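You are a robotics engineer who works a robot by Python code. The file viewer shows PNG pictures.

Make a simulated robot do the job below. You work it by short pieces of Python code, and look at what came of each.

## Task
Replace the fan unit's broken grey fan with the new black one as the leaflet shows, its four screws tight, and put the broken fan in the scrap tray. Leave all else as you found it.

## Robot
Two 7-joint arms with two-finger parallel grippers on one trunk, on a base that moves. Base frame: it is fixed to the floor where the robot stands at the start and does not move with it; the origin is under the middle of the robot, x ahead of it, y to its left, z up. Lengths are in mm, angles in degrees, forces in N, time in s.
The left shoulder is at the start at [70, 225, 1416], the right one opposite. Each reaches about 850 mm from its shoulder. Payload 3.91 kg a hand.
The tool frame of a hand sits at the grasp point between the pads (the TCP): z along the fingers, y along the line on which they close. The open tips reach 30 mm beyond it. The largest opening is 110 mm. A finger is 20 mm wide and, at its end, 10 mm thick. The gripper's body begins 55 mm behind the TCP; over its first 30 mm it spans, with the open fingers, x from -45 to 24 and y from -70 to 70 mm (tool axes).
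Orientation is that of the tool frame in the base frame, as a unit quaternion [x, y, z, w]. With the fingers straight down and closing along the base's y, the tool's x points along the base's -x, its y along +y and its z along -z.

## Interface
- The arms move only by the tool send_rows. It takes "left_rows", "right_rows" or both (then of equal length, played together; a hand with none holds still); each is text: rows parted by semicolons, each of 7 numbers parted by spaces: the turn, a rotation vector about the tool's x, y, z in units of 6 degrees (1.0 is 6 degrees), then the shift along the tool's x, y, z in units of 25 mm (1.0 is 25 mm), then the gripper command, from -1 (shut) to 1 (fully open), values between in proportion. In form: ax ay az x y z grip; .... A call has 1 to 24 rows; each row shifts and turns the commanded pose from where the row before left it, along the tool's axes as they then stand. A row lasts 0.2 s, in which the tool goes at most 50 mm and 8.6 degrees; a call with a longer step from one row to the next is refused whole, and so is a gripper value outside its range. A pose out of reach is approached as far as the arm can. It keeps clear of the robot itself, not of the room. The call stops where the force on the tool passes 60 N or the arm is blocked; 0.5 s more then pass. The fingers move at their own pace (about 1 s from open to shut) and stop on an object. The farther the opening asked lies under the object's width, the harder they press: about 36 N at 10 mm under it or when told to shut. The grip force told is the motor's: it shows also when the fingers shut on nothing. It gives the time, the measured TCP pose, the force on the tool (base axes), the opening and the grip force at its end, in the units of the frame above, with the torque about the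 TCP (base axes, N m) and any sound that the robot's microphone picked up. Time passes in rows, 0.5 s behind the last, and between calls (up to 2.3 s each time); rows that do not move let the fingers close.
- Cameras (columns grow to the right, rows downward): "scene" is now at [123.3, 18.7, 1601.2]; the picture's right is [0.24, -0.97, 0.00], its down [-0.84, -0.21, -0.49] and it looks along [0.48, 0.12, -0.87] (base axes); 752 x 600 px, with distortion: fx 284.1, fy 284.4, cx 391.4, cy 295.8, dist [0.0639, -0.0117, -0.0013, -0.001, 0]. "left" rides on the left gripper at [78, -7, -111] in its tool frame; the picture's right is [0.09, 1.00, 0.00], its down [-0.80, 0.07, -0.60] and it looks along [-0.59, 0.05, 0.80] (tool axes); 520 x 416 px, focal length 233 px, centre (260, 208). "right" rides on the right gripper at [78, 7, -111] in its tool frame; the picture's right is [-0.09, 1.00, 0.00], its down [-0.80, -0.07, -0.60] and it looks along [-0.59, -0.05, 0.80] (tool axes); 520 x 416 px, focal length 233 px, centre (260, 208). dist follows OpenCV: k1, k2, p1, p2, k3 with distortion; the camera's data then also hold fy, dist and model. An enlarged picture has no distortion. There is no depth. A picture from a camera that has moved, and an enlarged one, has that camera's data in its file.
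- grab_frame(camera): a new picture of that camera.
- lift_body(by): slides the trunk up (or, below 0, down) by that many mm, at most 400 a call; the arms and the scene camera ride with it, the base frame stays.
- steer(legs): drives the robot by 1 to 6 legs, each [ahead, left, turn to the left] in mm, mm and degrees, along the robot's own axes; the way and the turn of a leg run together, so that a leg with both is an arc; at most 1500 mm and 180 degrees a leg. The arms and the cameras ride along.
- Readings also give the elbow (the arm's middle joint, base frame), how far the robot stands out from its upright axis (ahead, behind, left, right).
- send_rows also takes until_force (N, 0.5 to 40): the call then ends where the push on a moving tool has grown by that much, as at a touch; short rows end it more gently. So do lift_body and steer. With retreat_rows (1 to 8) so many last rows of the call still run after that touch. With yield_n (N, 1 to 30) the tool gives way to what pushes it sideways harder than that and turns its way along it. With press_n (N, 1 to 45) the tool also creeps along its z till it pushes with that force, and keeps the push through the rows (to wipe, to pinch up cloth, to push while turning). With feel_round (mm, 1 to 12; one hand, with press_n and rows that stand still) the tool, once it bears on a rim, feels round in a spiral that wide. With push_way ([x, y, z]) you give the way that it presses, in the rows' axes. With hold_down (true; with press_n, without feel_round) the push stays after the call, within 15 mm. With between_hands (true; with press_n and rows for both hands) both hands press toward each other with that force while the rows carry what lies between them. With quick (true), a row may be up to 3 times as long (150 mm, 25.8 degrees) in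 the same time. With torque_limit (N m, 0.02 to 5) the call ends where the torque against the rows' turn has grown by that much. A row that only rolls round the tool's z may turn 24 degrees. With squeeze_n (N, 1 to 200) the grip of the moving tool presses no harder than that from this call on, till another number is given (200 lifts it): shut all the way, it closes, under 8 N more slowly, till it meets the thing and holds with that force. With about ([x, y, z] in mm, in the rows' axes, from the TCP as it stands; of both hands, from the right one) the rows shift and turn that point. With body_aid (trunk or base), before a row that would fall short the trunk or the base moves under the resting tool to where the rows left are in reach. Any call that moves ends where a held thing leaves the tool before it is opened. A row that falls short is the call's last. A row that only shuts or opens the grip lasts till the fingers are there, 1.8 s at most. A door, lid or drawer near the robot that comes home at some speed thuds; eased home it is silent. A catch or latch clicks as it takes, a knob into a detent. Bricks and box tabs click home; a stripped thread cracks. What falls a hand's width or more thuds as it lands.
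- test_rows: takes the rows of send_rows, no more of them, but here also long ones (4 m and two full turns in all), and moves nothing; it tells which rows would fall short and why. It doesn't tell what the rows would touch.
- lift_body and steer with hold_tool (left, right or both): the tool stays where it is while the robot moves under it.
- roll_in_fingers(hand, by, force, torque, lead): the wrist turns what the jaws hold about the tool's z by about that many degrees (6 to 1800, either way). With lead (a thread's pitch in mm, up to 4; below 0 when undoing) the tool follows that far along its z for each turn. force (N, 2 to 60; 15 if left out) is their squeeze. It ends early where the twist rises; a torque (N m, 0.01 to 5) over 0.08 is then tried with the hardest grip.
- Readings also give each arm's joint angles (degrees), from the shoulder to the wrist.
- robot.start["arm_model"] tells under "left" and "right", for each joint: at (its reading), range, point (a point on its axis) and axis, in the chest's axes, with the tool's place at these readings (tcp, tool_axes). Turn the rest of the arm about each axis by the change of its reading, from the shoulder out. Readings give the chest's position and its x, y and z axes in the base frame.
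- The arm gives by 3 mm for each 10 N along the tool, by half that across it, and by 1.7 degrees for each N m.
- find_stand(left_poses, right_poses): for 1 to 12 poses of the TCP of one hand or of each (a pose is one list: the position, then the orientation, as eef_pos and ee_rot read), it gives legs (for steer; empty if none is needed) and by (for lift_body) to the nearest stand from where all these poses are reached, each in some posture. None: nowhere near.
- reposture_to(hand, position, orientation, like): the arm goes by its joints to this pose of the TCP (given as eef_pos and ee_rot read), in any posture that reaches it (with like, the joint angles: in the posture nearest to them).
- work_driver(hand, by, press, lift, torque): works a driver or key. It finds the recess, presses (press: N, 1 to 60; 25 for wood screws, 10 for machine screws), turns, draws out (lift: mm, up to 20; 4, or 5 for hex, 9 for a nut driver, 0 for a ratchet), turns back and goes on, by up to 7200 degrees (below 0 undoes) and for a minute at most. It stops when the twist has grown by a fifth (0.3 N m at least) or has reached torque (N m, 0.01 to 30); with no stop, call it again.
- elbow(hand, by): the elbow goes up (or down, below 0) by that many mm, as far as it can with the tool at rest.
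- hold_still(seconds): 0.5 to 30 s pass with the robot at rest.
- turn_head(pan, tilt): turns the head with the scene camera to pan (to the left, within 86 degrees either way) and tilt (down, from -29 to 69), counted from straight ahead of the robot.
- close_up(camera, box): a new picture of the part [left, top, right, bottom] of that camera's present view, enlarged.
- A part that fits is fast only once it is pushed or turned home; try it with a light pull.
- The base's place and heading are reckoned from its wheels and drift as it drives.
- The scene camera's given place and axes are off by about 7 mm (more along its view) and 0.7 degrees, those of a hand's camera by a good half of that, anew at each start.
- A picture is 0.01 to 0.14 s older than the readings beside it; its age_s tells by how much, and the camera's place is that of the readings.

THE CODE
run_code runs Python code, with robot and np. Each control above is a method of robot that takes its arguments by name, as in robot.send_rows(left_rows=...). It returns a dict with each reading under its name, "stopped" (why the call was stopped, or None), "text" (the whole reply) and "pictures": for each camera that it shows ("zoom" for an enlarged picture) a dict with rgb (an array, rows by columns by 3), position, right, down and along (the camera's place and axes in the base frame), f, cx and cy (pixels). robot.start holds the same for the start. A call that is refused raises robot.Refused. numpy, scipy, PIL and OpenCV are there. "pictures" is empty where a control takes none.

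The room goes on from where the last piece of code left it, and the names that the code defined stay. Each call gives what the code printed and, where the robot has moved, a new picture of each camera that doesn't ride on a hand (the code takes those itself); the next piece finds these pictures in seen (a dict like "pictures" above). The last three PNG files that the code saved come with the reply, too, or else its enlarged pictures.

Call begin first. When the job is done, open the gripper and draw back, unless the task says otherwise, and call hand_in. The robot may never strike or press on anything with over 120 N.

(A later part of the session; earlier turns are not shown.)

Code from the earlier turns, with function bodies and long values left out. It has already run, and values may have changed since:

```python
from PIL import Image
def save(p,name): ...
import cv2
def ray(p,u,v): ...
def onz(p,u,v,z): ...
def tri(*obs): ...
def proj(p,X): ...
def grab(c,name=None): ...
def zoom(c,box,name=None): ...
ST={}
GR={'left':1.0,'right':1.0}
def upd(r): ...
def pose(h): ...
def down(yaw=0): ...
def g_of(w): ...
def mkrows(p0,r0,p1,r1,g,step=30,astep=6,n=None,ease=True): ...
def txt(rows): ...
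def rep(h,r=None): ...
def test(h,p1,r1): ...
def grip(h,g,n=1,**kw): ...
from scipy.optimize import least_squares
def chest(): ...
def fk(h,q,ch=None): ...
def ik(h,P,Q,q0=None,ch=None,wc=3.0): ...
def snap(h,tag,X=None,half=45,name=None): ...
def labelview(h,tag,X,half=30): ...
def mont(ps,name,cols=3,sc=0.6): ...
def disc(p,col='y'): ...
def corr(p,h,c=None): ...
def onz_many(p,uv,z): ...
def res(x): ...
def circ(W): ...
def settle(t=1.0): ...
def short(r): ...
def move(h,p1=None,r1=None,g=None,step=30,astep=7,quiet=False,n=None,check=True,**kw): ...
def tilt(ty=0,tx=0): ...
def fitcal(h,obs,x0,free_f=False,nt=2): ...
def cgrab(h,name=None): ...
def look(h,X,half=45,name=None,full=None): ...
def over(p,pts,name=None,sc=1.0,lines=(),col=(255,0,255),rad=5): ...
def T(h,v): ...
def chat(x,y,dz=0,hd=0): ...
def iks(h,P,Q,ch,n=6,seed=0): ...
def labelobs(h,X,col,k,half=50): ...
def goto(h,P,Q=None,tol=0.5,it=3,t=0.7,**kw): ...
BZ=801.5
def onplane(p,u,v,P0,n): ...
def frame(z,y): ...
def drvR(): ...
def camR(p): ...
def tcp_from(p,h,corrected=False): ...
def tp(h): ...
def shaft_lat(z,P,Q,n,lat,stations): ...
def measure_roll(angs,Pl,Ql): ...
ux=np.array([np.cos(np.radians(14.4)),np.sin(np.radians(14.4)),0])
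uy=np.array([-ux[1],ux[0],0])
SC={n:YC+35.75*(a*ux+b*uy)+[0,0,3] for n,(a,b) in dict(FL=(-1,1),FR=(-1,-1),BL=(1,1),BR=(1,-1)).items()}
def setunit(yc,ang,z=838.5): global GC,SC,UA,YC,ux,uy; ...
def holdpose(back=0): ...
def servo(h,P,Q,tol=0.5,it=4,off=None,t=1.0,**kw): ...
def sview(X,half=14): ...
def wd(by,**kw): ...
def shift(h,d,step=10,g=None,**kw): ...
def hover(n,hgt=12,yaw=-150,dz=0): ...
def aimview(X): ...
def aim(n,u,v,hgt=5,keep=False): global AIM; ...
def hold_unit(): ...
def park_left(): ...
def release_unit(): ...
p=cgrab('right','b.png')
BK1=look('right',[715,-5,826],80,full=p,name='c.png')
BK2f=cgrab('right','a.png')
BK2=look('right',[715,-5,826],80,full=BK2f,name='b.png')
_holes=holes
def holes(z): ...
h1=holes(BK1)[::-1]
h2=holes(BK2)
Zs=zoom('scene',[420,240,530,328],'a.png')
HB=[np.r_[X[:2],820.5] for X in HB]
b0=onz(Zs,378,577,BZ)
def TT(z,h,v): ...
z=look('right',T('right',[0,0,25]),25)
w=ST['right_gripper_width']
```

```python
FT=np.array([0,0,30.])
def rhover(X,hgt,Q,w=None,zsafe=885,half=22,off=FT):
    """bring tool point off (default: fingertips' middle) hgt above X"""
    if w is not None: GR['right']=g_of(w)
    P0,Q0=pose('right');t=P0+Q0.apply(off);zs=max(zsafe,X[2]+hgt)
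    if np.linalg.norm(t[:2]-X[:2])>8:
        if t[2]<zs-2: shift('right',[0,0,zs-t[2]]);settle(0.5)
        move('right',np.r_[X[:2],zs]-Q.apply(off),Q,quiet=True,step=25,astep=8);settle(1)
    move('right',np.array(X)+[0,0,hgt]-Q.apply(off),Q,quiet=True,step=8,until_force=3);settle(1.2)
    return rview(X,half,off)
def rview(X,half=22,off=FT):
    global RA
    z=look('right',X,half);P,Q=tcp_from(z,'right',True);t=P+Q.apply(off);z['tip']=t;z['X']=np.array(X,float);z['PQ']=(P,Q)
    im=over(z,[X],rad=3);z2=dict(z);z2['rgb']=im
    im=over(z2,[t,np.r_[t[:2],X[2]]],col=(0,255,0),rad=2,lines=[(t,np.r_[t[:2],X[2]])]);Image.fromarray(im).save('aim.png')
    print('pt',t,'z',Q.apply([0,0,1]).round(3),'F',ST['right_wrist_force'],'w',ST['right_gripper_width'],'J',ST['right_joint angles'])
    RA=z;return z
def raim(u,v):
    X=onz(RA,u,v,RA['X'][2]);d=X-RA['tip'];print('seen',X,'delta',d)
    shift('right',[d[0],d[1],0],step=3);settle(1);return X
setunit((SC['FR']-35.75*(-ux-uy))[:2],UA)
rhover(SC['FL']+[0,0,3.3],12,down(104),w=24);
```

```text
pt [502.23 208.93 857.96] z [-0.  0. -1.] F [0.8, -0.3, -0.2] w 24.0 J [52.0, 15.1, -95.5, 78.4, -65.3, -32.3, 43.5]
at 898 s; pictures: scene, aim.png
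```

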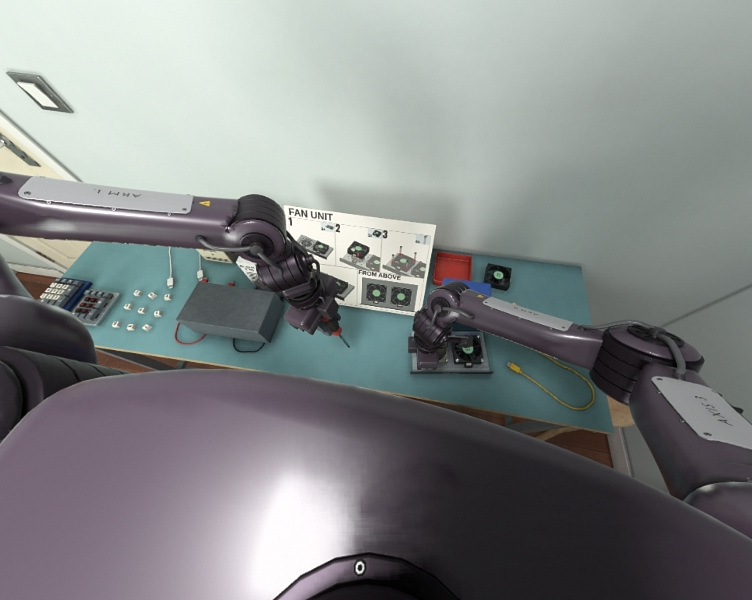

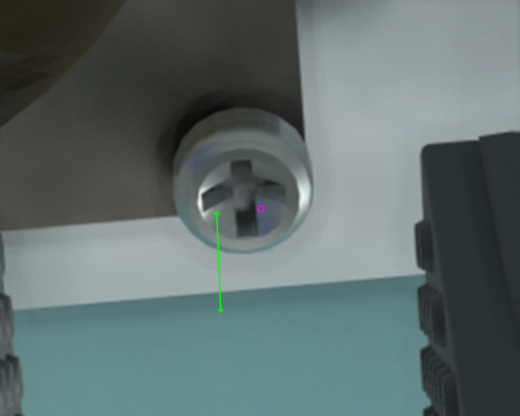

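```python
X=raim(243,200);SC['FL'][:2]=X[:2]
r=shift('right',[0,0,-24],step=1.5,until_force=3);settle(0.5);print('touch tips z',T('right',FT),tp('right')[0][2]-30)
shift('right',[0,0,2.2],step=1);settle(1)
rview(X);a1=np.array(Image.open('aim.png'))
def rif(by,**kw):
    r=upd(robot.roll_in_fingers(hand='right',by=by,**kw))
    L=r['text'].split('\n');i=[j for j,l in enumerate(L) if l.startswith('head pan')][0]
    print('t',ST['time_s'],'tips',T('right',FT),'F',ST['right_wrist_force'],'w',ST['right_gripper_width'],'gf',ST['right_finger_force'],'J',ST['right_joint angles'],'|',L[i+1:],r['stopped'])
    return r
Image.fromarray(a1).save('a.png')
```

```text
seen [500.72 207.71 845.1 ] delta [ -1.51  -1.22 -12.86]
STOP stopped in row 15 (right hand): the force on the tool changed by as much as was asked; the
touch tips z [497.5  208.96 838.5 ] 838.3708095612576
pt [497.7  209.33 841.05] z [-0.  0. -1.] F [-0.6, -0.2, 1.0] w 24.0 J [50.6, 14.5, -96.5, 76.1, -62.5, -32.4, 41.3]
at 905 s; pictures: scene, aim.png, a.png
```

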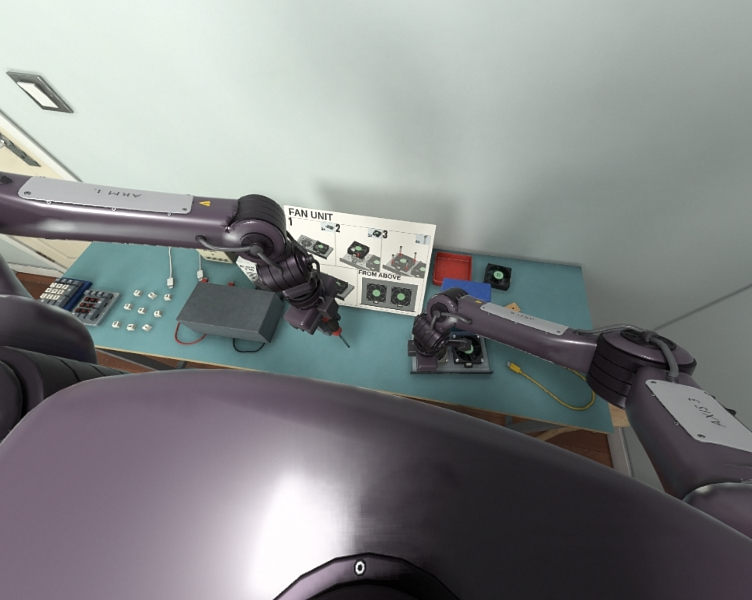

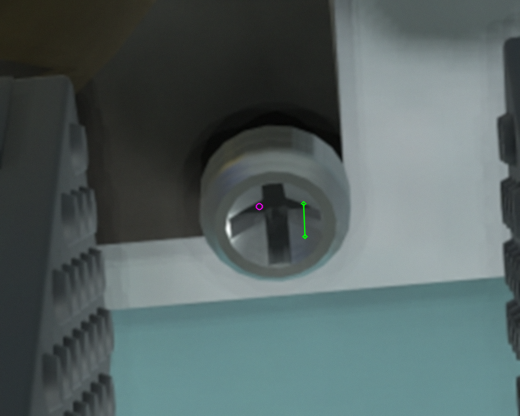

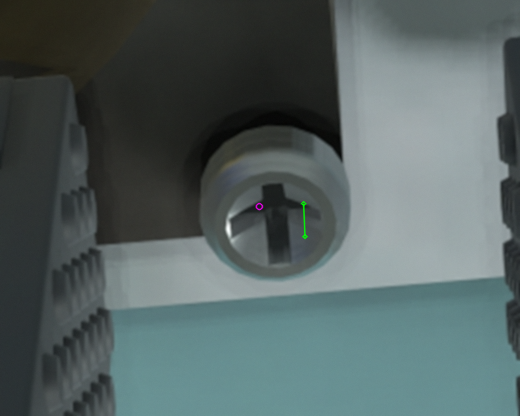

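```python
X=raim(277,225);rview(X);a1=np.array(Image.open('aim.png'))
r=rif(-1800,force=15,lead=-0.7)
z=look('right',T('right',FT),40);mont([a1,z],'a.png',cols=2,sc=1)
```

```text
seen [499.48 208.79 845.1 ] delta [ 1.78 -0.54  4.05]
pt [499.56 208.17 841.86] z [-0.  0. -1.] F [-0.7, 0.3, -0.7] w 24.0 J [50.7, 14.5, -96.4, 76.0, -62.6, -32.3, 41.2]
t 936.7 tips [499.1  207.51 846.7 ] F [0.4, 0.2, -0.4] w 7.8 gf 35.8 J [79.4, -2.6, -140.7, 82.6, -39.2, -5.3, -156.7] | ['fingers rolled: -410.0', 'strokes: 5', 'stopped: it has come off its thread and is still held'] it has come off its thread and is still held
at 937 s; pictures: scene, aim.png, a.png
```

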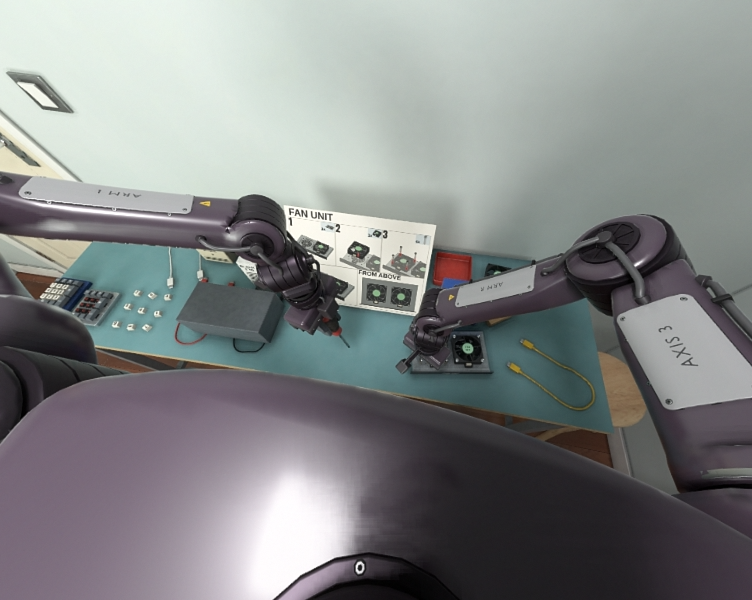

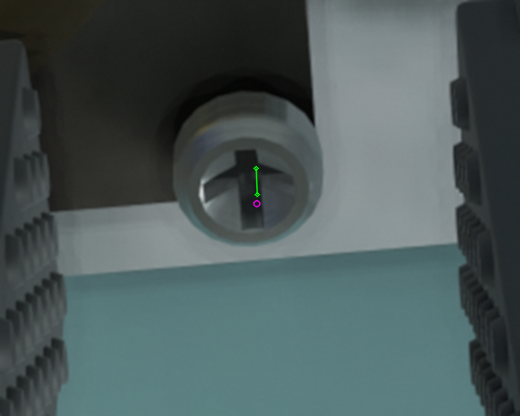

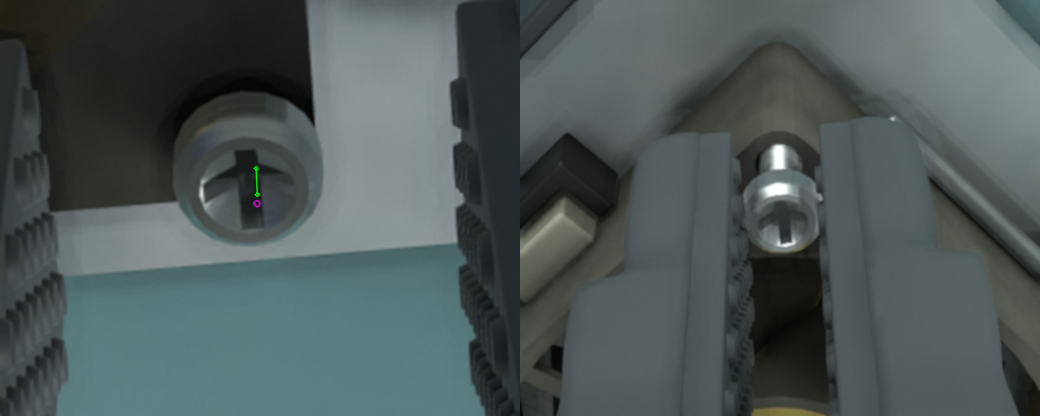

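```python
GR['right']=-1
r=shift('right',[0,0,40],step=2.5,until_force=5);settle(0.5);rep('right')
def yaw_of(h):
    x=pose(h)[1].apply([1,0,0]);return np.degrees(np.arctan2(-x[1],-x[0]))
def turn(h,dyaw):
    p0,r0=pose(h);n=max(1,int(np.ceil(abs(dyaw)/8)));rv=r0.inv().apply([0,0,dyaw/n])/6
    rows=[list(rv)+[0,0,0,GR[h]]]*n
    t=robot.test_rows(**{h+'_rows':txt(rows[:24])})['text']
    if 'every row' not in t: raise RuntimeError(t)
    for j in range(0,n,24):
        r=upd(robot.send_rows(**{h+'_rows':txt(rows[j:j+24])}))
        if short(r) or r['stopped']: raise RuntimeError(r['text'])
print(yaw_of('right'))
turn('right',100-(yaw_of('right')%360));settle(1);rep('right');print(ST['right_elbow'])
z=look('right',T('right',[0,0,42]),40,'a.png');SZ=z
p=grab('scene');u,v=proj(p,T('right',[0,0,40]));zs=zoom('scene',[u-25,v-20,u+25,v+20],'b.png')
```

```text
right p [501.5 208.1 917. ] z [ 0. -0. -1.] y [ 0.44  0.9  -0.  ] F [-0.5, 0.0, -1.2] T [0.01, -0.02, 0.02] w 7.8 gf 36.0 J [85.3, -0.5, -138.0, 89.9, -42.0, -5.1, -154.2] 
-25.877490173921505
right p [500.  209.4 917. ] z [ 0.    0.01 -1.  ] y [-0.98 -0.17 -0.  ] F [-0.2, 0.4, 0.0] T [-0.03, -0.01, -0.02] w 7.8 gf 35.5 J [46.2, 17.2, -82.8, 83.0, -74.9, -40.1, 46.7] 
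[412.8, -69.2, 1232.3]
at 949 s; pictures: scene, a.png, b.png
```

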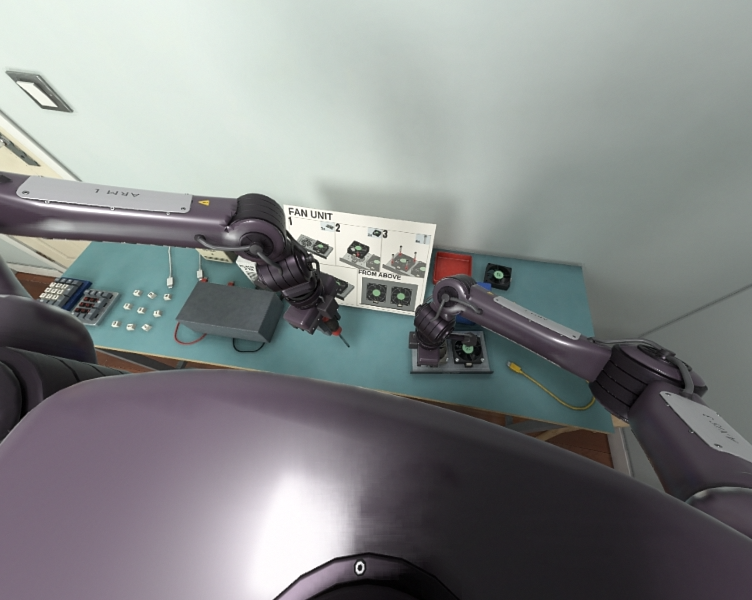

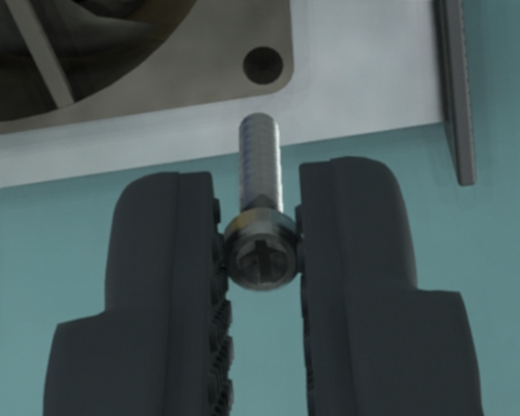

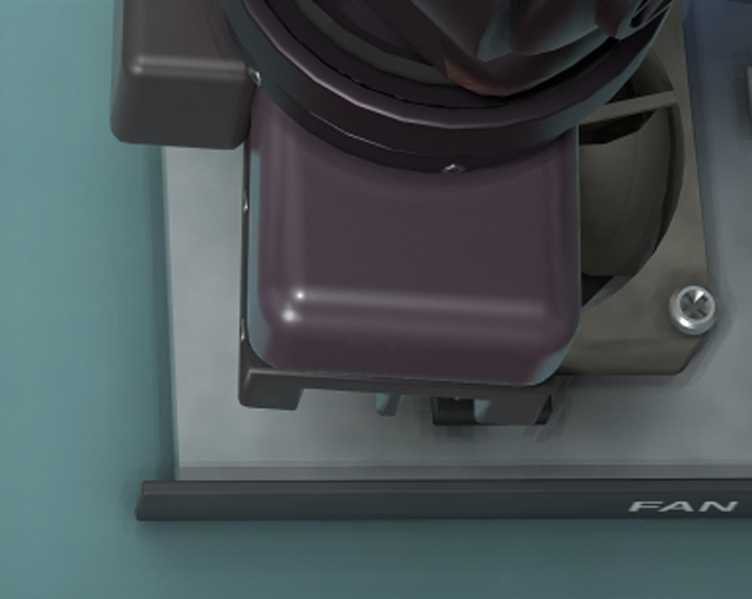

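```python
def intool(z,u,v,h='right',x=None,zt=None):
    P,Q=tcp_from(z,h,True)
    if x is not None: X=onplane(z,u,v,P+Q.apply([x,0,0]),Q.apply([1,0,0]))
    else: X=onplane(z,u,v,P+Q.apply([0,0,zt]),Q.apply([0,0,1]))
    return Q.inv().apply(X-P)
print(intool(SZ,262,263,x=0),intool(SZ,259,131,x=0),intool(SZ,262,263,zt=26))
print('shank dia',np.linalg.norm(intool(SZ,239,150,x=0)-intool(SZ,281,150,x=0)),'fan hole',onz(SZ,263,65,838.5),np.linalg.norm(onz(SZ,243,65,838.5)-onz(SZ,283,65,838.5)))
ST_off=intool(SZ,259,131,x=0)
move('right',[560,20,925],down(100),quiet=True)
move('right',[620,-45,925],down(100),quiet=True)
rhover(HB[3],8,down(100),zsafe=850,off=ST_off);
```

```text
[-0.   -0.33 26.65] [ 0.   -0.13 60.85] [ 0.36 -0.31 26.  ]
shank dia 5.336217114873949 fan hole [499.32 207.24 838.5 ] 5.471134744828733
pt [741.63 -43.02 829.79] z [-0.    0.01 -1.  ] F [0.4, 0.7, -0.9] w 7.8 J [65.5, 4.9, -141.9, 14.0, -42.0, 38.1, 28.4]
at 957 s; pictures: scene, aim.png
```

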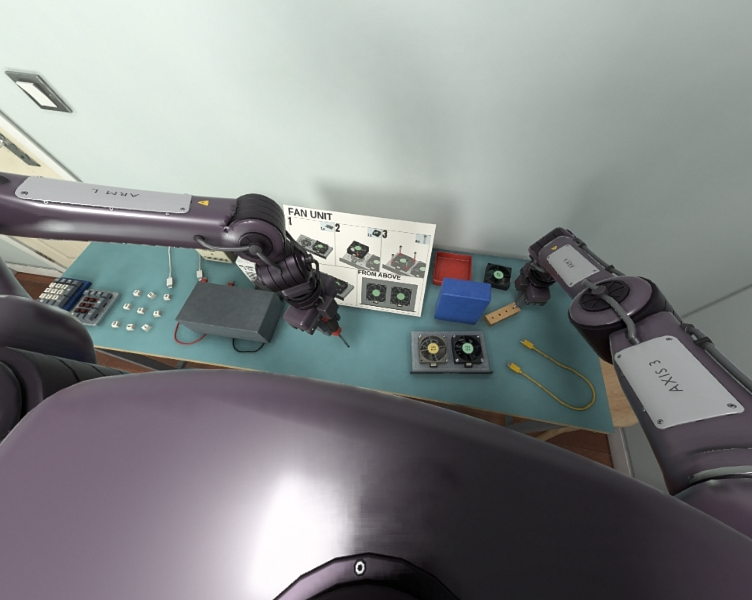

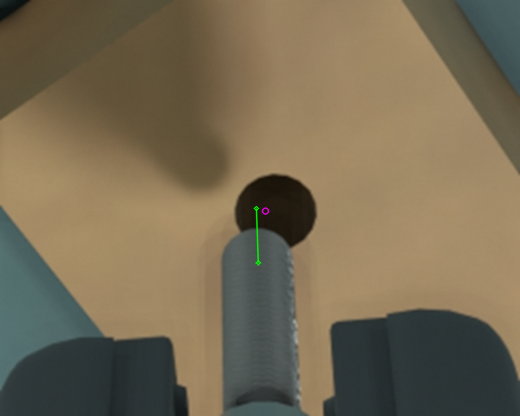

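```python
shift('right',[0,0,25]);
r=upd(robot.lift_body(by=-70,hold_tool='both'));rep('right',r);rep('left');print(ST['trunk travel left (down, up)'])
settle(1)
rhover(HB[3],8,down(100),zsafe=850,off=ST_off);
```

```text
right p [737.3 -43.3 918.4] z [-0.    0.01 -1.  ] y [-0.98 -0.17 -0.  ] F [0.4, -0.4, -0.2] T [0.01, 0.02, 0.01] w 7.8 gf 36.2 J [83.8, 22.0, -125.4, 48.4, -55.9, 19.3, 24.0] 
left p [ 467.2  431.2 1071.5] z [ 0.   -0.17 -0.98] y [ 0.98 -0.17  0.03] F [-0.3, 0.1, 0.5] T [0.0, 0.01, 0.01] w 29.1 gf 36.4 J [103.3, 68.9, -112.5, 135.5, -70.4, -0.2, 55.5] 
[-860.0, 80.0]
pt [740.32 -44.76 829.73] z [-0.01 -0.   -1.  ] F [0.1, -0.1, -0.6] w 7.8 J [77.4, 16.6, -123.8, 36.1, -56.4, 20.8, 18.7]
at 964 s; pictures: scene, aim.png
```

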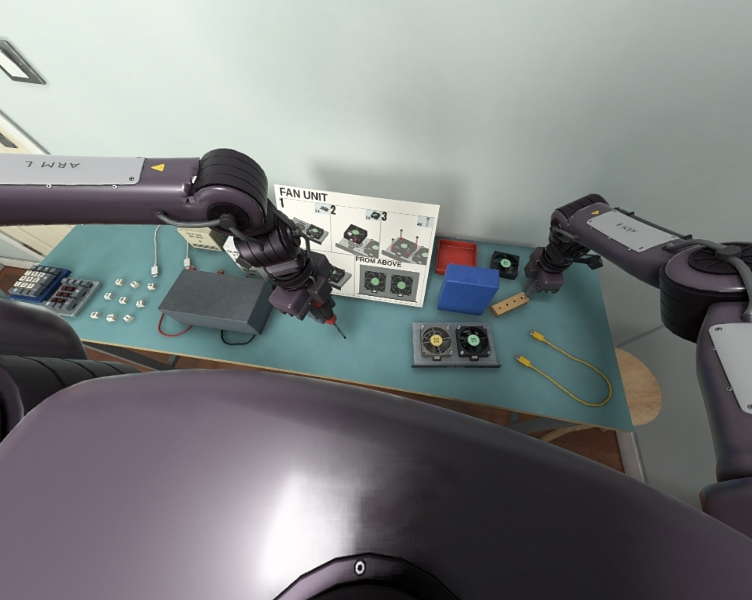

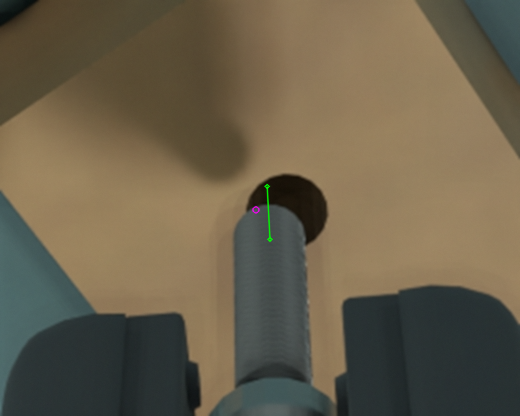

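```python
def findhole(z,rad=2.85):
    im=cv2.GaussianBlur(z['rgb'].astype(np.float32),(0,0),1.2);X=z['X']
    wood=(im[...,0]-im[...,2]>25)&(im[...,0]>80)
    lev=np.median(im[...,0][wood]);dark=(im[...,0]<0.6*lev)&(im[...,0]>im[...,2]+4)
    woodm=(im[...,0]>=0.6*lev)&(im[...,0]-im[...,2]>15)
    e=dark&(cv2.dilate(woodm.astype(np.uint8),np.ones((3,3),np.uint8))>0)
    vv,uu=np.nonzero(e);W=onz_many(z,np.c_[uu+0.5,vv+0.5],X[2])
    W=W[np.linalg.norm(W[:,:2]-X[:2],axis=1)<8]
    best=None
    for dx in(-2,0,2):
      for dy in(-2,0,2):
        s=least_squares(lambda c:np.hypot(W[:,0]-c[0],W[:,1]-c[1])-rad,X[:2]+[dx,dy],loss='cauchy',f_scale=0.12)
        if best is None or s.cost<best.cost: best=s
    inl=np.abs(best.fun)<0.25
    return np.r_[best.x,X[2]],inl.sum(),len(W)
def servo_hole(X,off,hs=(4,2,1.5),tol=0.25):
    X=np.array(X,float)
    for k,hg in enumerate(list(hs)+[hs[-1]]*3):
        Xs,ni,n=findhole(RA);d=Xs+[0,0,hg]-RA['tip'];print('  hole',Xs,ni,n,'delta',d)
        if ni<40: raise RuntimeError('hole not seen')
        if k>=len(hs) and np.linalg.norm(d[:2])<tol: break
        if k>=len(hs): d[2]=0
        shift('right',d,step=2,until_force=2.5);settle(1);X=Xs;rview(X,off=off)
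    return X
X=servo_hole(HB[3],ST_off)
```

```text
hole [738.65 -42.91 820.5 ] 211 514 delta [-1.66  1.85 -5.23]
pt [739.47 -41.17 822.97] z [-0.01 -0.   -1.  ] F [-0.3, -0.6, 0.1] w 7.8 J [76.6, 16.3, -123.7, 35.9, -55.9, 20.4, 19.0]
  hole [741.86 -44.21 820.5 ] 155 583 delta [ 2.39 -3.04 -0.47]
pt [741.96 -45.7  821.01] z [-0.01 -0.   -1.  ] F [1.5, -0.1, 0.1] w 7.8 J [76.2, 15.5, -124.3, 33.8, -55.8, 21.7, 18.3]
  hole [743.59 -47.64 820.5 ] 111 415 delta [ 1.62 -1.94  0.99]
pt [743.96 -46.93 823.79] z [-0.01 -0.   -1.  ] F [0.1, -0.4, -0.4] w 7.8 J [76.0, 14.8, -124.9, 32.2, -55.9, 22.7, 17.8]
  hole [747.44 -50.36 820.5 ] 176 562 delta [ 3.48 -3.43 -1.79]
pt [746.95 -49.62 822.6 ] z [-0.01 -0.01 -1.  ] F [0.2, 0.0, -0.9] w 7.8 J [75.7, 14.2, -125.6, 30.2, -55.8, 24.0, 17.2]
  hole [749.59 -52.38 820.5 ] 59 387 delta [ 2.65 -2.76 -0.6 ]
pt [748.63 -53.73 824.64] z [-0.01 -0.   -1.  ] F [0.4, -1.0, -0.6] w 7.8 J [76.5, 14.1, -127.1, 30.4, -55.4, 25.3, 17.9]
  hole [753.11 -50.29 820.5 ] 102 368 delta [ 4.48  3.43 -2.64]
pt [753.5  -48.24 821.55] z [-0.01 -0.   -1.  ] F [0.1, 0.2, 0.3] w 7.8 J [75.5, 11.7, -128.7, 26.5, -55.2, 27.7, 17.8]
at 977 s; pictures: scene, aim.png
```

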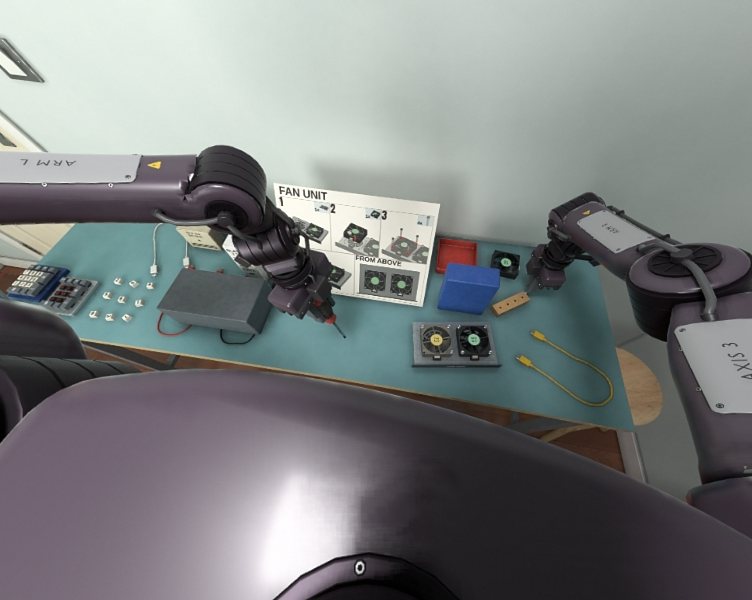

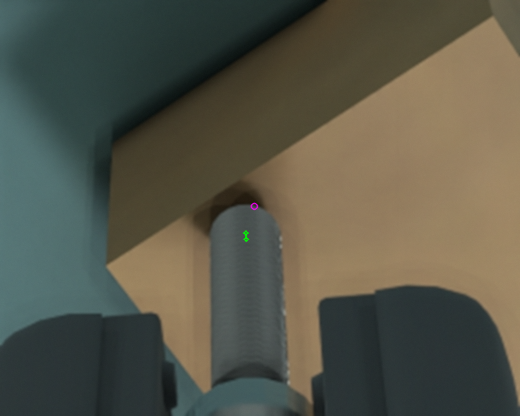

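```python
shift('right',[0,0,6],step=2)
shift('right',[738.7-753.5,-42.9+48.2,0],step=4);settle(1)
rview([738.7,-42.9,820.5],off=ST_off);
```

```text
pt [739.44 -43.85 829.13] z [-0.01 -0.   -1.  ] F [1.0, -0.8, 0.9] w 7.8 J [78.5, 17.7, -123.8, 38.8, -56.4, 20.0, 19.7]
at 981 s; pictures: scene, aim.png
```

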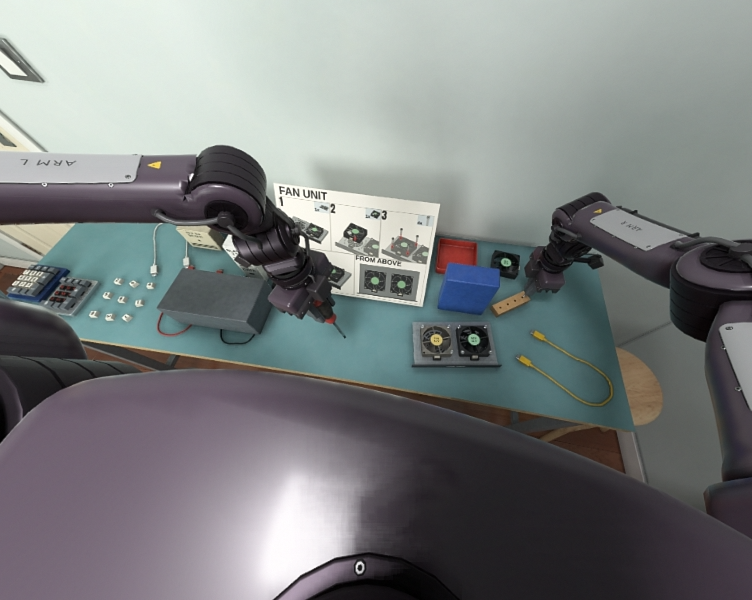

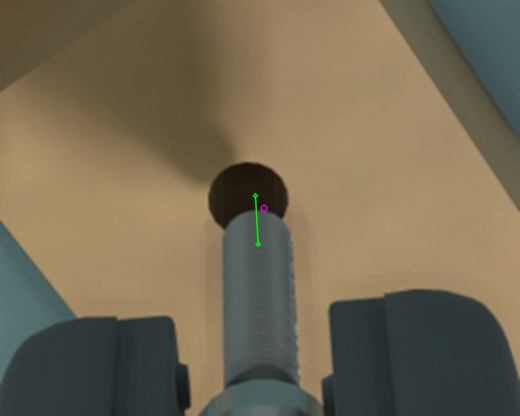

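```python
X=raim(248,199)
r=shift('right',[0,0,-6.5],step=1.5,until_force=2);settle(1);rview(X,off=ST_off);
```

```text
seen [739.98 -43.55 820.5 ] delta [ 0.54  0.29 -8.63]
pt [739.67 -43.64 823.74] z [-0.01 -0.01 -1.  ] F [0.3, 0.3, -0.8] w 7.8 J [77.4, 16.7, -124.2, 36.7, -55.9, 20.7, 19.3]
at 984 s; pictures: scene, aim.png
```

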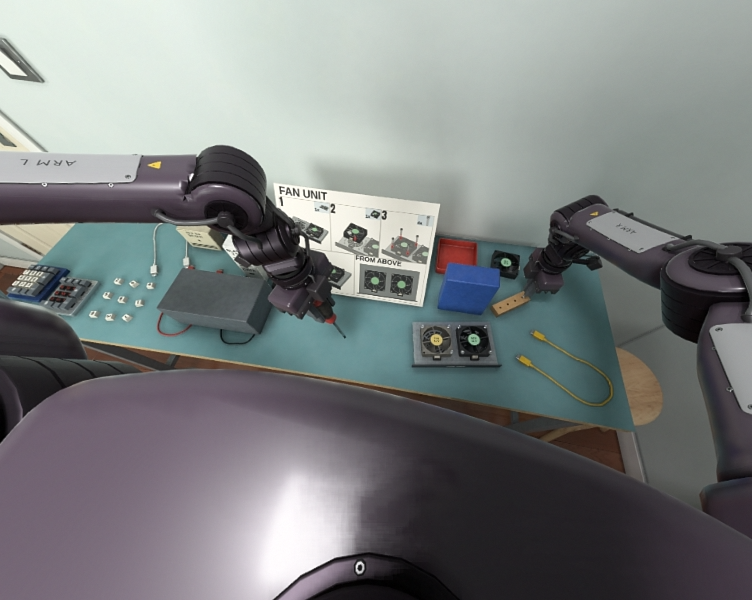

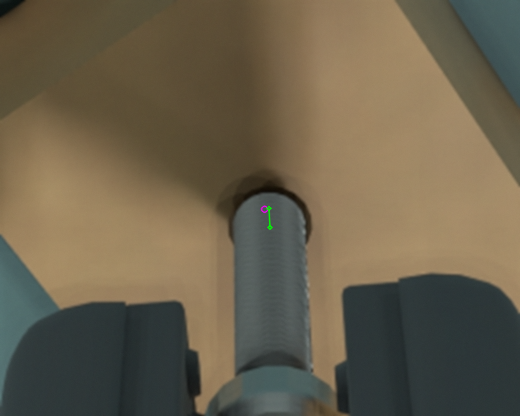

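```python
shift('right',[-0.1,0.5,0]);
r=shift('right',[0,0,-24],step=1,until_force=3);settle(1);rview(X,off=ST_off);print(T('right',ST_off))
```

```text
STOP stopped in row 22 (right hand): the force on the tool changed by as much as was asked; the
pt [739.79 -42.65 802.73] z [-0.01 -0.01 -1.  ] F [0.3, -1.0, 1.6] w 7.8 J [74.0, 13.5, -125.7, 30.1, -54.2, 23.2, 18.5]
[740.43 -42.17 802.95]
at 991 s; pictures: scene, aim.png
```

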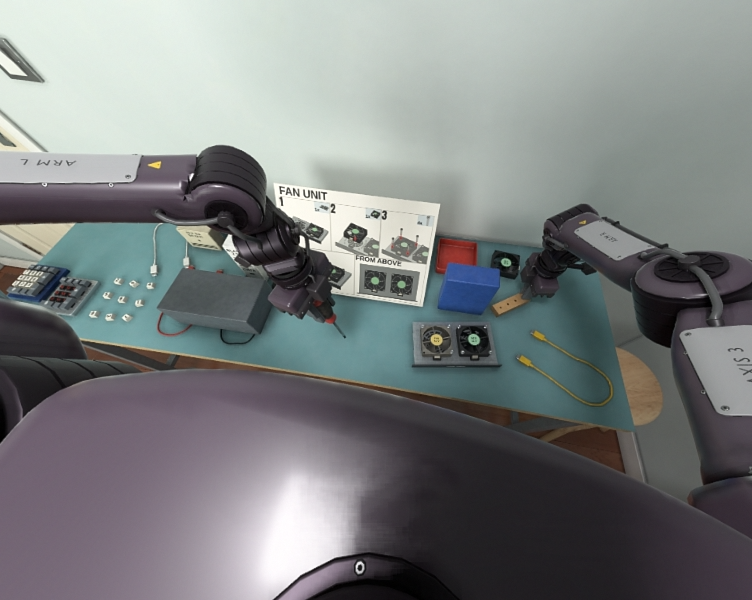

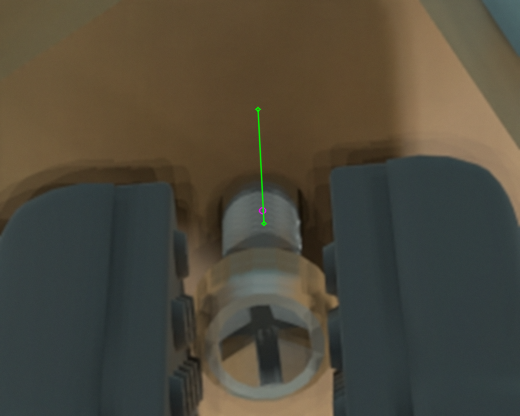

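```python
HB[3][:2]=[740,-42.7]
grip('right',g_of(18));shift('right',[0,0,25],step=5);settle(0.7)
z=look('right',HB[3]+[0,0,10],40,'a.png')
shift('right',[0,0,35])
move('right',[600,-20,920],down(100),quiet=True)
move('right',[530,100,920],down(104),quiet=True)
setunit((np.array([499.4,208,0])-35.75*(-ux+uy))[:2],UA)
rhover(SC['FR']+[0,0,3.3],6,down(104),w=22);
```

```text
right p [739.8 -42.7 864.4] z [-0.01 -0.01 -1.  ] y [-0.98 -0.18  0.01] F [0.1, -0.6, 0.9] T [-0.02, -0.04, -0.01] w 17.5 gf 0.0 J [74.2, 13.7, -125.6, 30.6, -54.4, 23.0, 18.5] 
pt [515.62 140.1  851.01] z [-0. -0. -1.] F [-0.4, -1.4, -0.2] w 22.0 J [75.7, 24.3, -115.4, 96.6, -60.0, -16.5, 56.3]
at 1005 s; pictures: scene, a.png, aim.png
```

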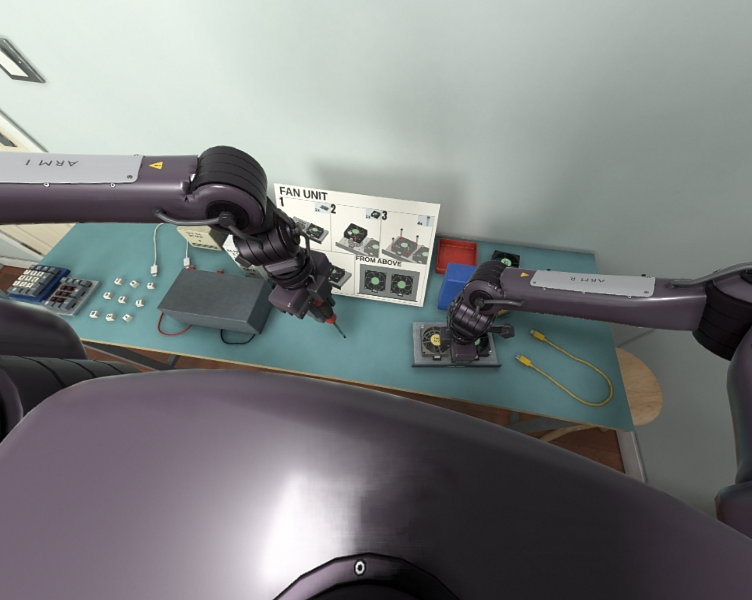

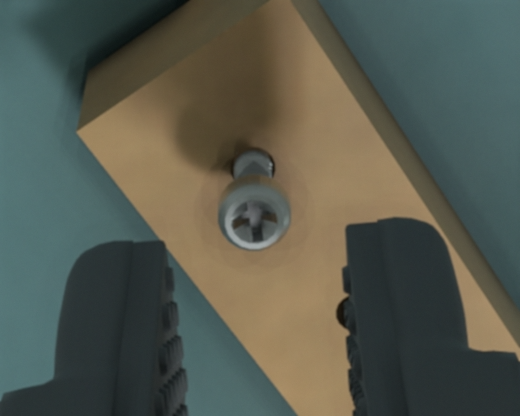

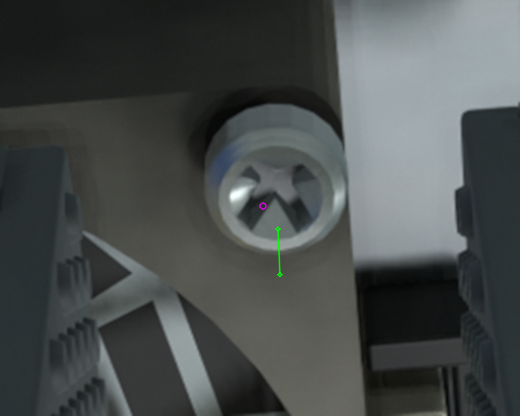

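```python
RA['X'][2]=845.8
X=raim(275,195);SC['FR'][:2]=X[:2]
r=shift('right',[0,0,841.3-RA['tip'][2]],step=1.5,until_force=3);settle(1);rview(X);
```

```text
seen [516.28 137.44 845.8 ] delta [ 0.65 -2.66 -5.21]
pt [517.99 139.25 840.07] z [-0. -0. -1.] F [-0.6, 0.4, -0.4] w 22.0 J [74.5, 24.0, -115.9, 94.7, -58.8, -16.7, 54.9]
at 1009 s; pictures: scene, aim.png
```

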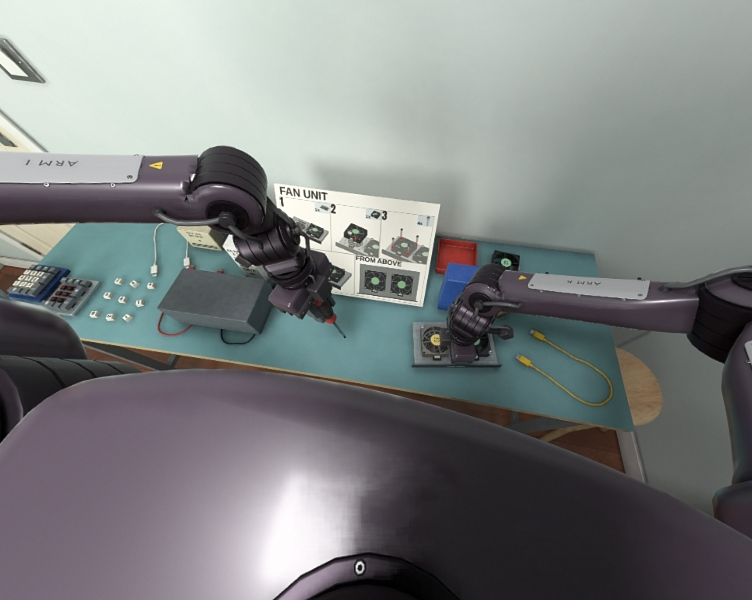

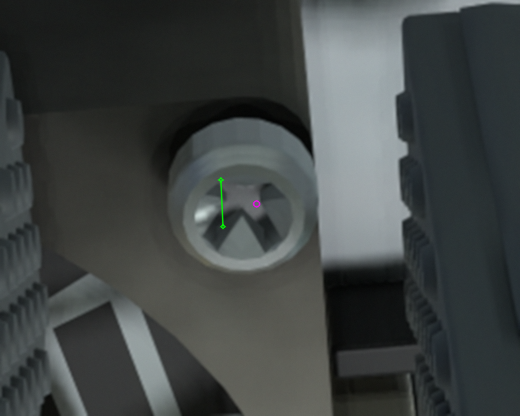

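```python
X=raim(242,214);shift('right',[0,0,0.7]);settle(0.5)
r=rif(-1800,force=15,lead=-0.8)
z=look('right',T('right',FT),40,'a.png')
if 'come off' in str(r['stopped']):
    GR['right']=-1
    r=shift('right',[0,0,40],step=2.5,until_force=5);settle(0.5);rep('right');print(yaw_of('right'))
    SZ=look('right',T('right',[0,0,42]),40,'b.png')
```

```text
seen [517.02 138.22 845.8 ] delta [-0.97 -1.03  5.73]
t 1020.8 tips [515.69 138.8  848.7 ] F [-0.4, -0.2, 1.0] w 8.2 gf 13.3 J [94.3, 9.6, -142.7, 99.9, -37.8, -3.9, -148.2] | ['fingers rolled: -220.0', 'strokes: 2', 'stopped: it has come off its thread and is still held'] it has come off its thread and is still held
right p [516.6 139.3 915.7] z [ 0.  0. -1.] y [0.59 0.81 0.  ] F [0.5, -0.1, -0.1] T [0.02, -0.03, -0.01] w 7.4 gf 36.3 J [94.4, 16.1, -134.4, 103.5, -46.7, -5.3, -150.9] 
-35.891219003692875
at 1025 s; pictures: scene, a.png, b.png
```

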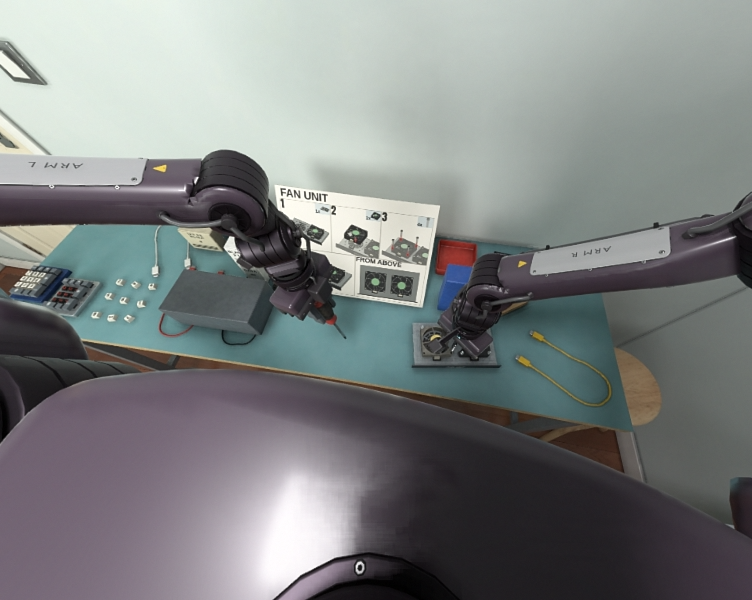

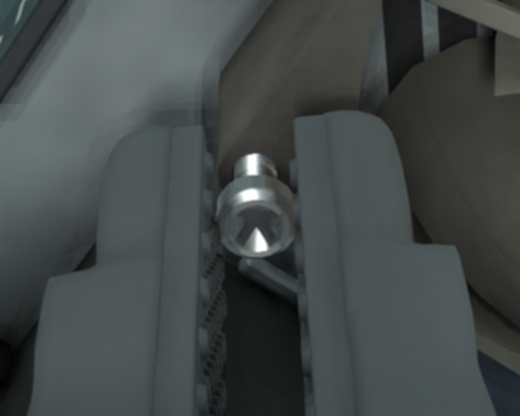

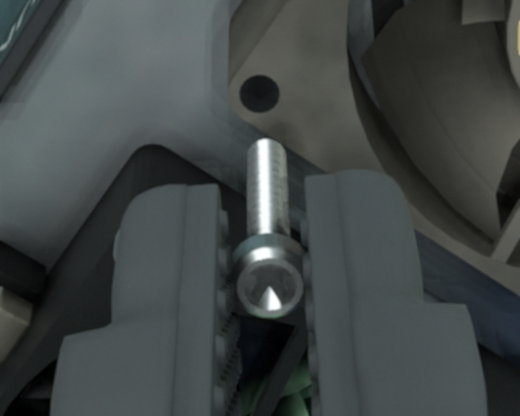

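```python
print(intool(SZ,270,286,x=0),intool(SZ,266,157,x=0),intool(SZ,270,286,zt=25.5))
ST_off=intool(SZ,266,157,x=0)
turn('right',100-(yaw_of('right')%360));settle(0.5)
move('right',[560,20,925],down(100),quiet=True)
move('right',[620,-45,925],down(100),quiet=True)
HB[2]=HB[3]+[-16.8,20.2,0];HB[1]=HB[2]+[-16.8,20.2,0];HB[0]=HB[1]+[-16.8,20.2,0]
rhover(HB[2],7,down(100),zsafe=855,off=ST_off);
```

```text
[ 0.   -0.21 24.43] [ 0.   -0.14 56.98] [-0.61 -0.24 25.5 ]
pt [722.07 -21.02 829.25] z [-0.  0. -1.] F [-0.6, 0.6, 0.5] w 7.4 J [70.5, 21.8, -99.4, 41.2, -65.3, 0.1, 10.1]
at 1040 s; pictures: scene, aim.png
```

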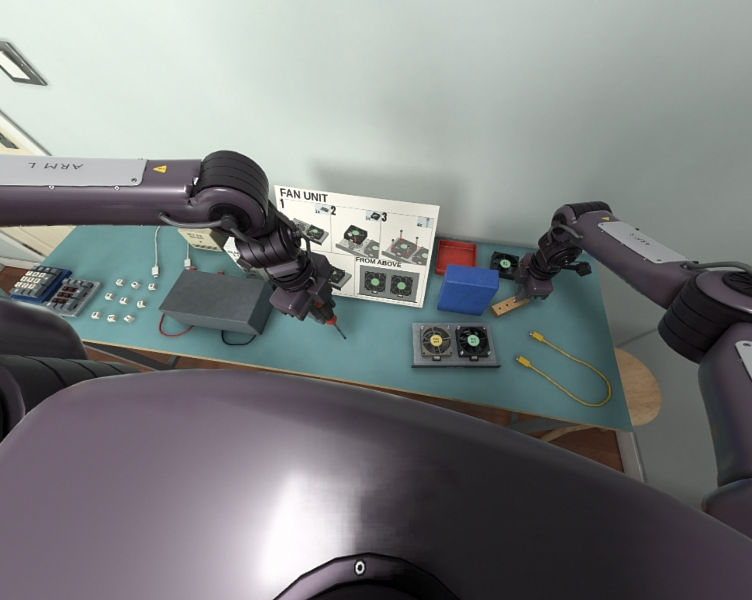

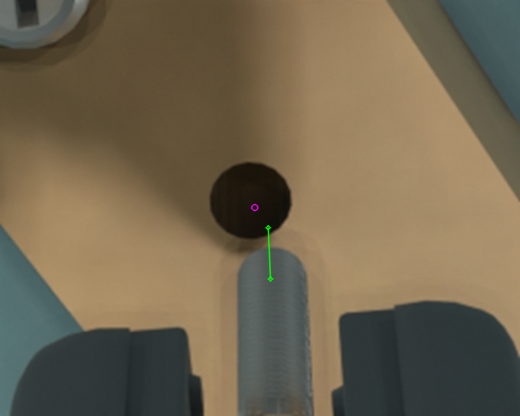

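```python
ST_off=intool(RA,272,279,zt=59.3);print(ST_off);rview(RA['X'],off=ST_off)
X=raim(251,200)
r=shift('right',[0,0,822.5-RA['tip'][2]],step=1.5,until_force=2);settle(1);rview(X,off=ST_off);
```

```text
[-1.08 -0.09 59.3 ]
pt [721.83 -19.97 826.94] z [-0.  0. -1.] F [-0.6, 0.6, 0.5] w 7.4 J [70.5, 21.8, -99.4, 41.2, -65.3, 0.1, 10.1]
seen [723.54 -23.07 820.5 ] delta [ 1.72 -3.1  -6.44]
pt [723.41 -24.81 823.3 ] z [-0. -0. -1.] F [1.0, -0.3, -0.7] w 7.4 J [70.1, 21.2, -99.6, 39.5, -64.9, 0.7, 9.3]
at 1044 s; pictures: scene, aim.png
```

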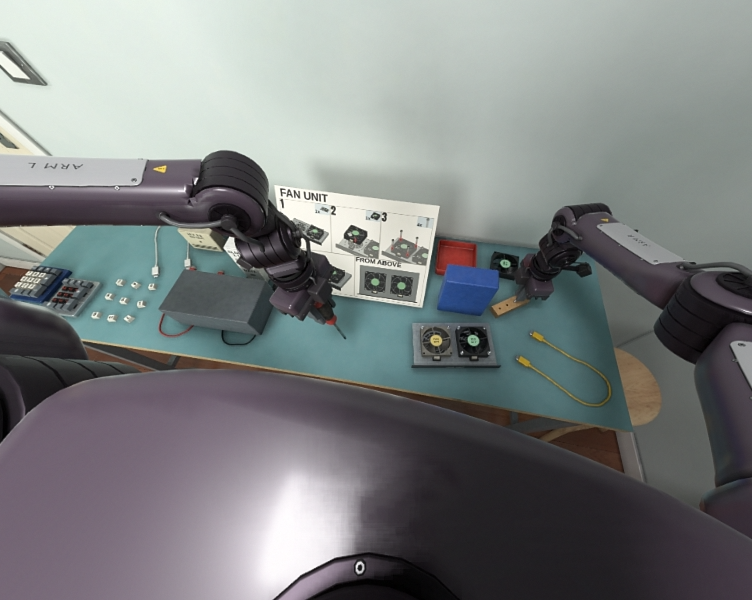

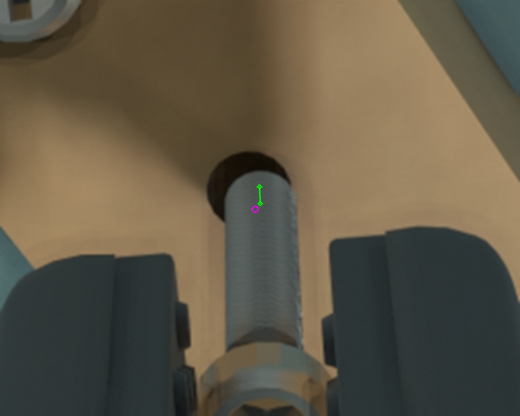

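```python
X=raim(248,189)
r=shift('right',[0,0,-24],step=1,until_force=3);settle(1);rview(X,off=ST_off);print(T('right',ST_off))
```

```text
seen [724.22 -24.58 820.5 ] delta [ 0.81  0.23 -2.8 ]
STOP stopped in row 20 (right hand): the force on the tool changed by as much as was asked; the
pt [724.46 -24.13 805.44] z [-0.  0. -1.] F [-0.8, 0.2, 0.5] w 7.4 J [68.2, 18.2, -100.6, 33.6, -63.0, 2.4, 7.2]
[723.12 -24.72 803.7 ]
at 1051 s; pictures: scene, aim.png
```

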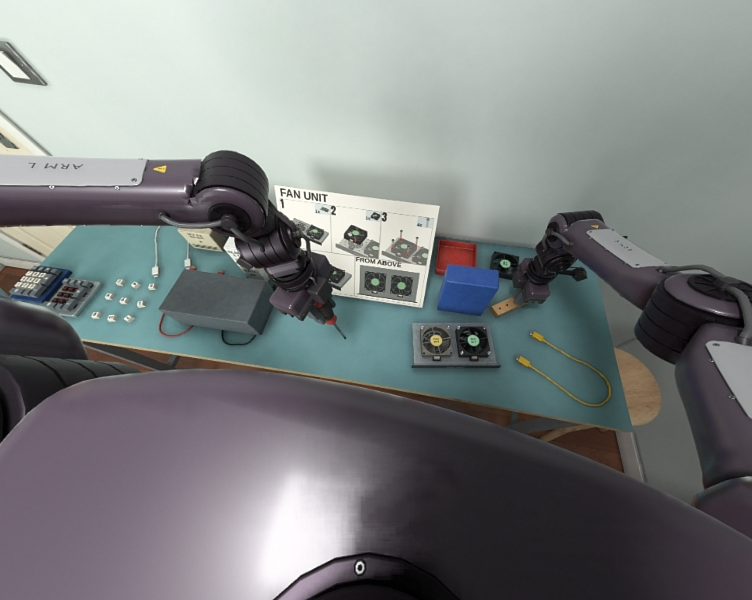

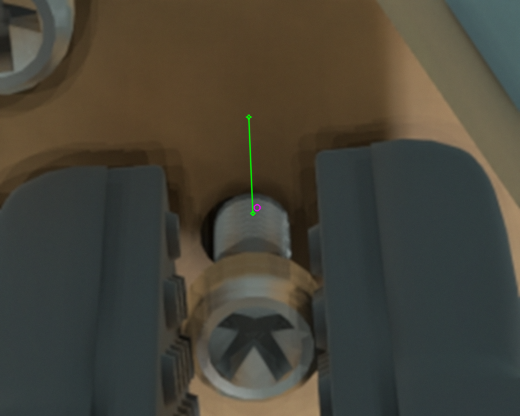

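```python
HB[2][:2]=[724,-24]
grip('right',g_of(17));shift('right',[0,0,25],step=5);settle(0.7)
z=look('right',HB[2]+[0,0,10],40,'a.png')
shift('right',[0,0,35])
move('right',[600,-20,920],down(90),quiet=True)
move('right',[520,130,920],down(30),quiet=True)
rhover(SC['BL']+[0,0,4.3],6,down(20),w=22);print(ST['right_elbow'])
```

```text
right p [722.7 -26.1 862.7] z [-0. -0. -1.] y [-0.98 -0.18  0.  ] F [-0.7, 0.0, -0.1] T [0.01, 0.02, 0.01] w 16.8 gf 0.0 J [68.2, 18.3, -100.6, 33.7, -63.0, 2.3, 7.2] 
pt [568.85 222.95 853.67] z [-0.    0.01 -1.  ] F [0.1, 0.2, -0.1] w 21.8 J [66.9, 10.0, -100.9, 74.3, -69.0, -17.9, 132.4]
[472.0, -33.3, 1249.9]
at 1065 s; pictures: scene, a.png, aim.png
```

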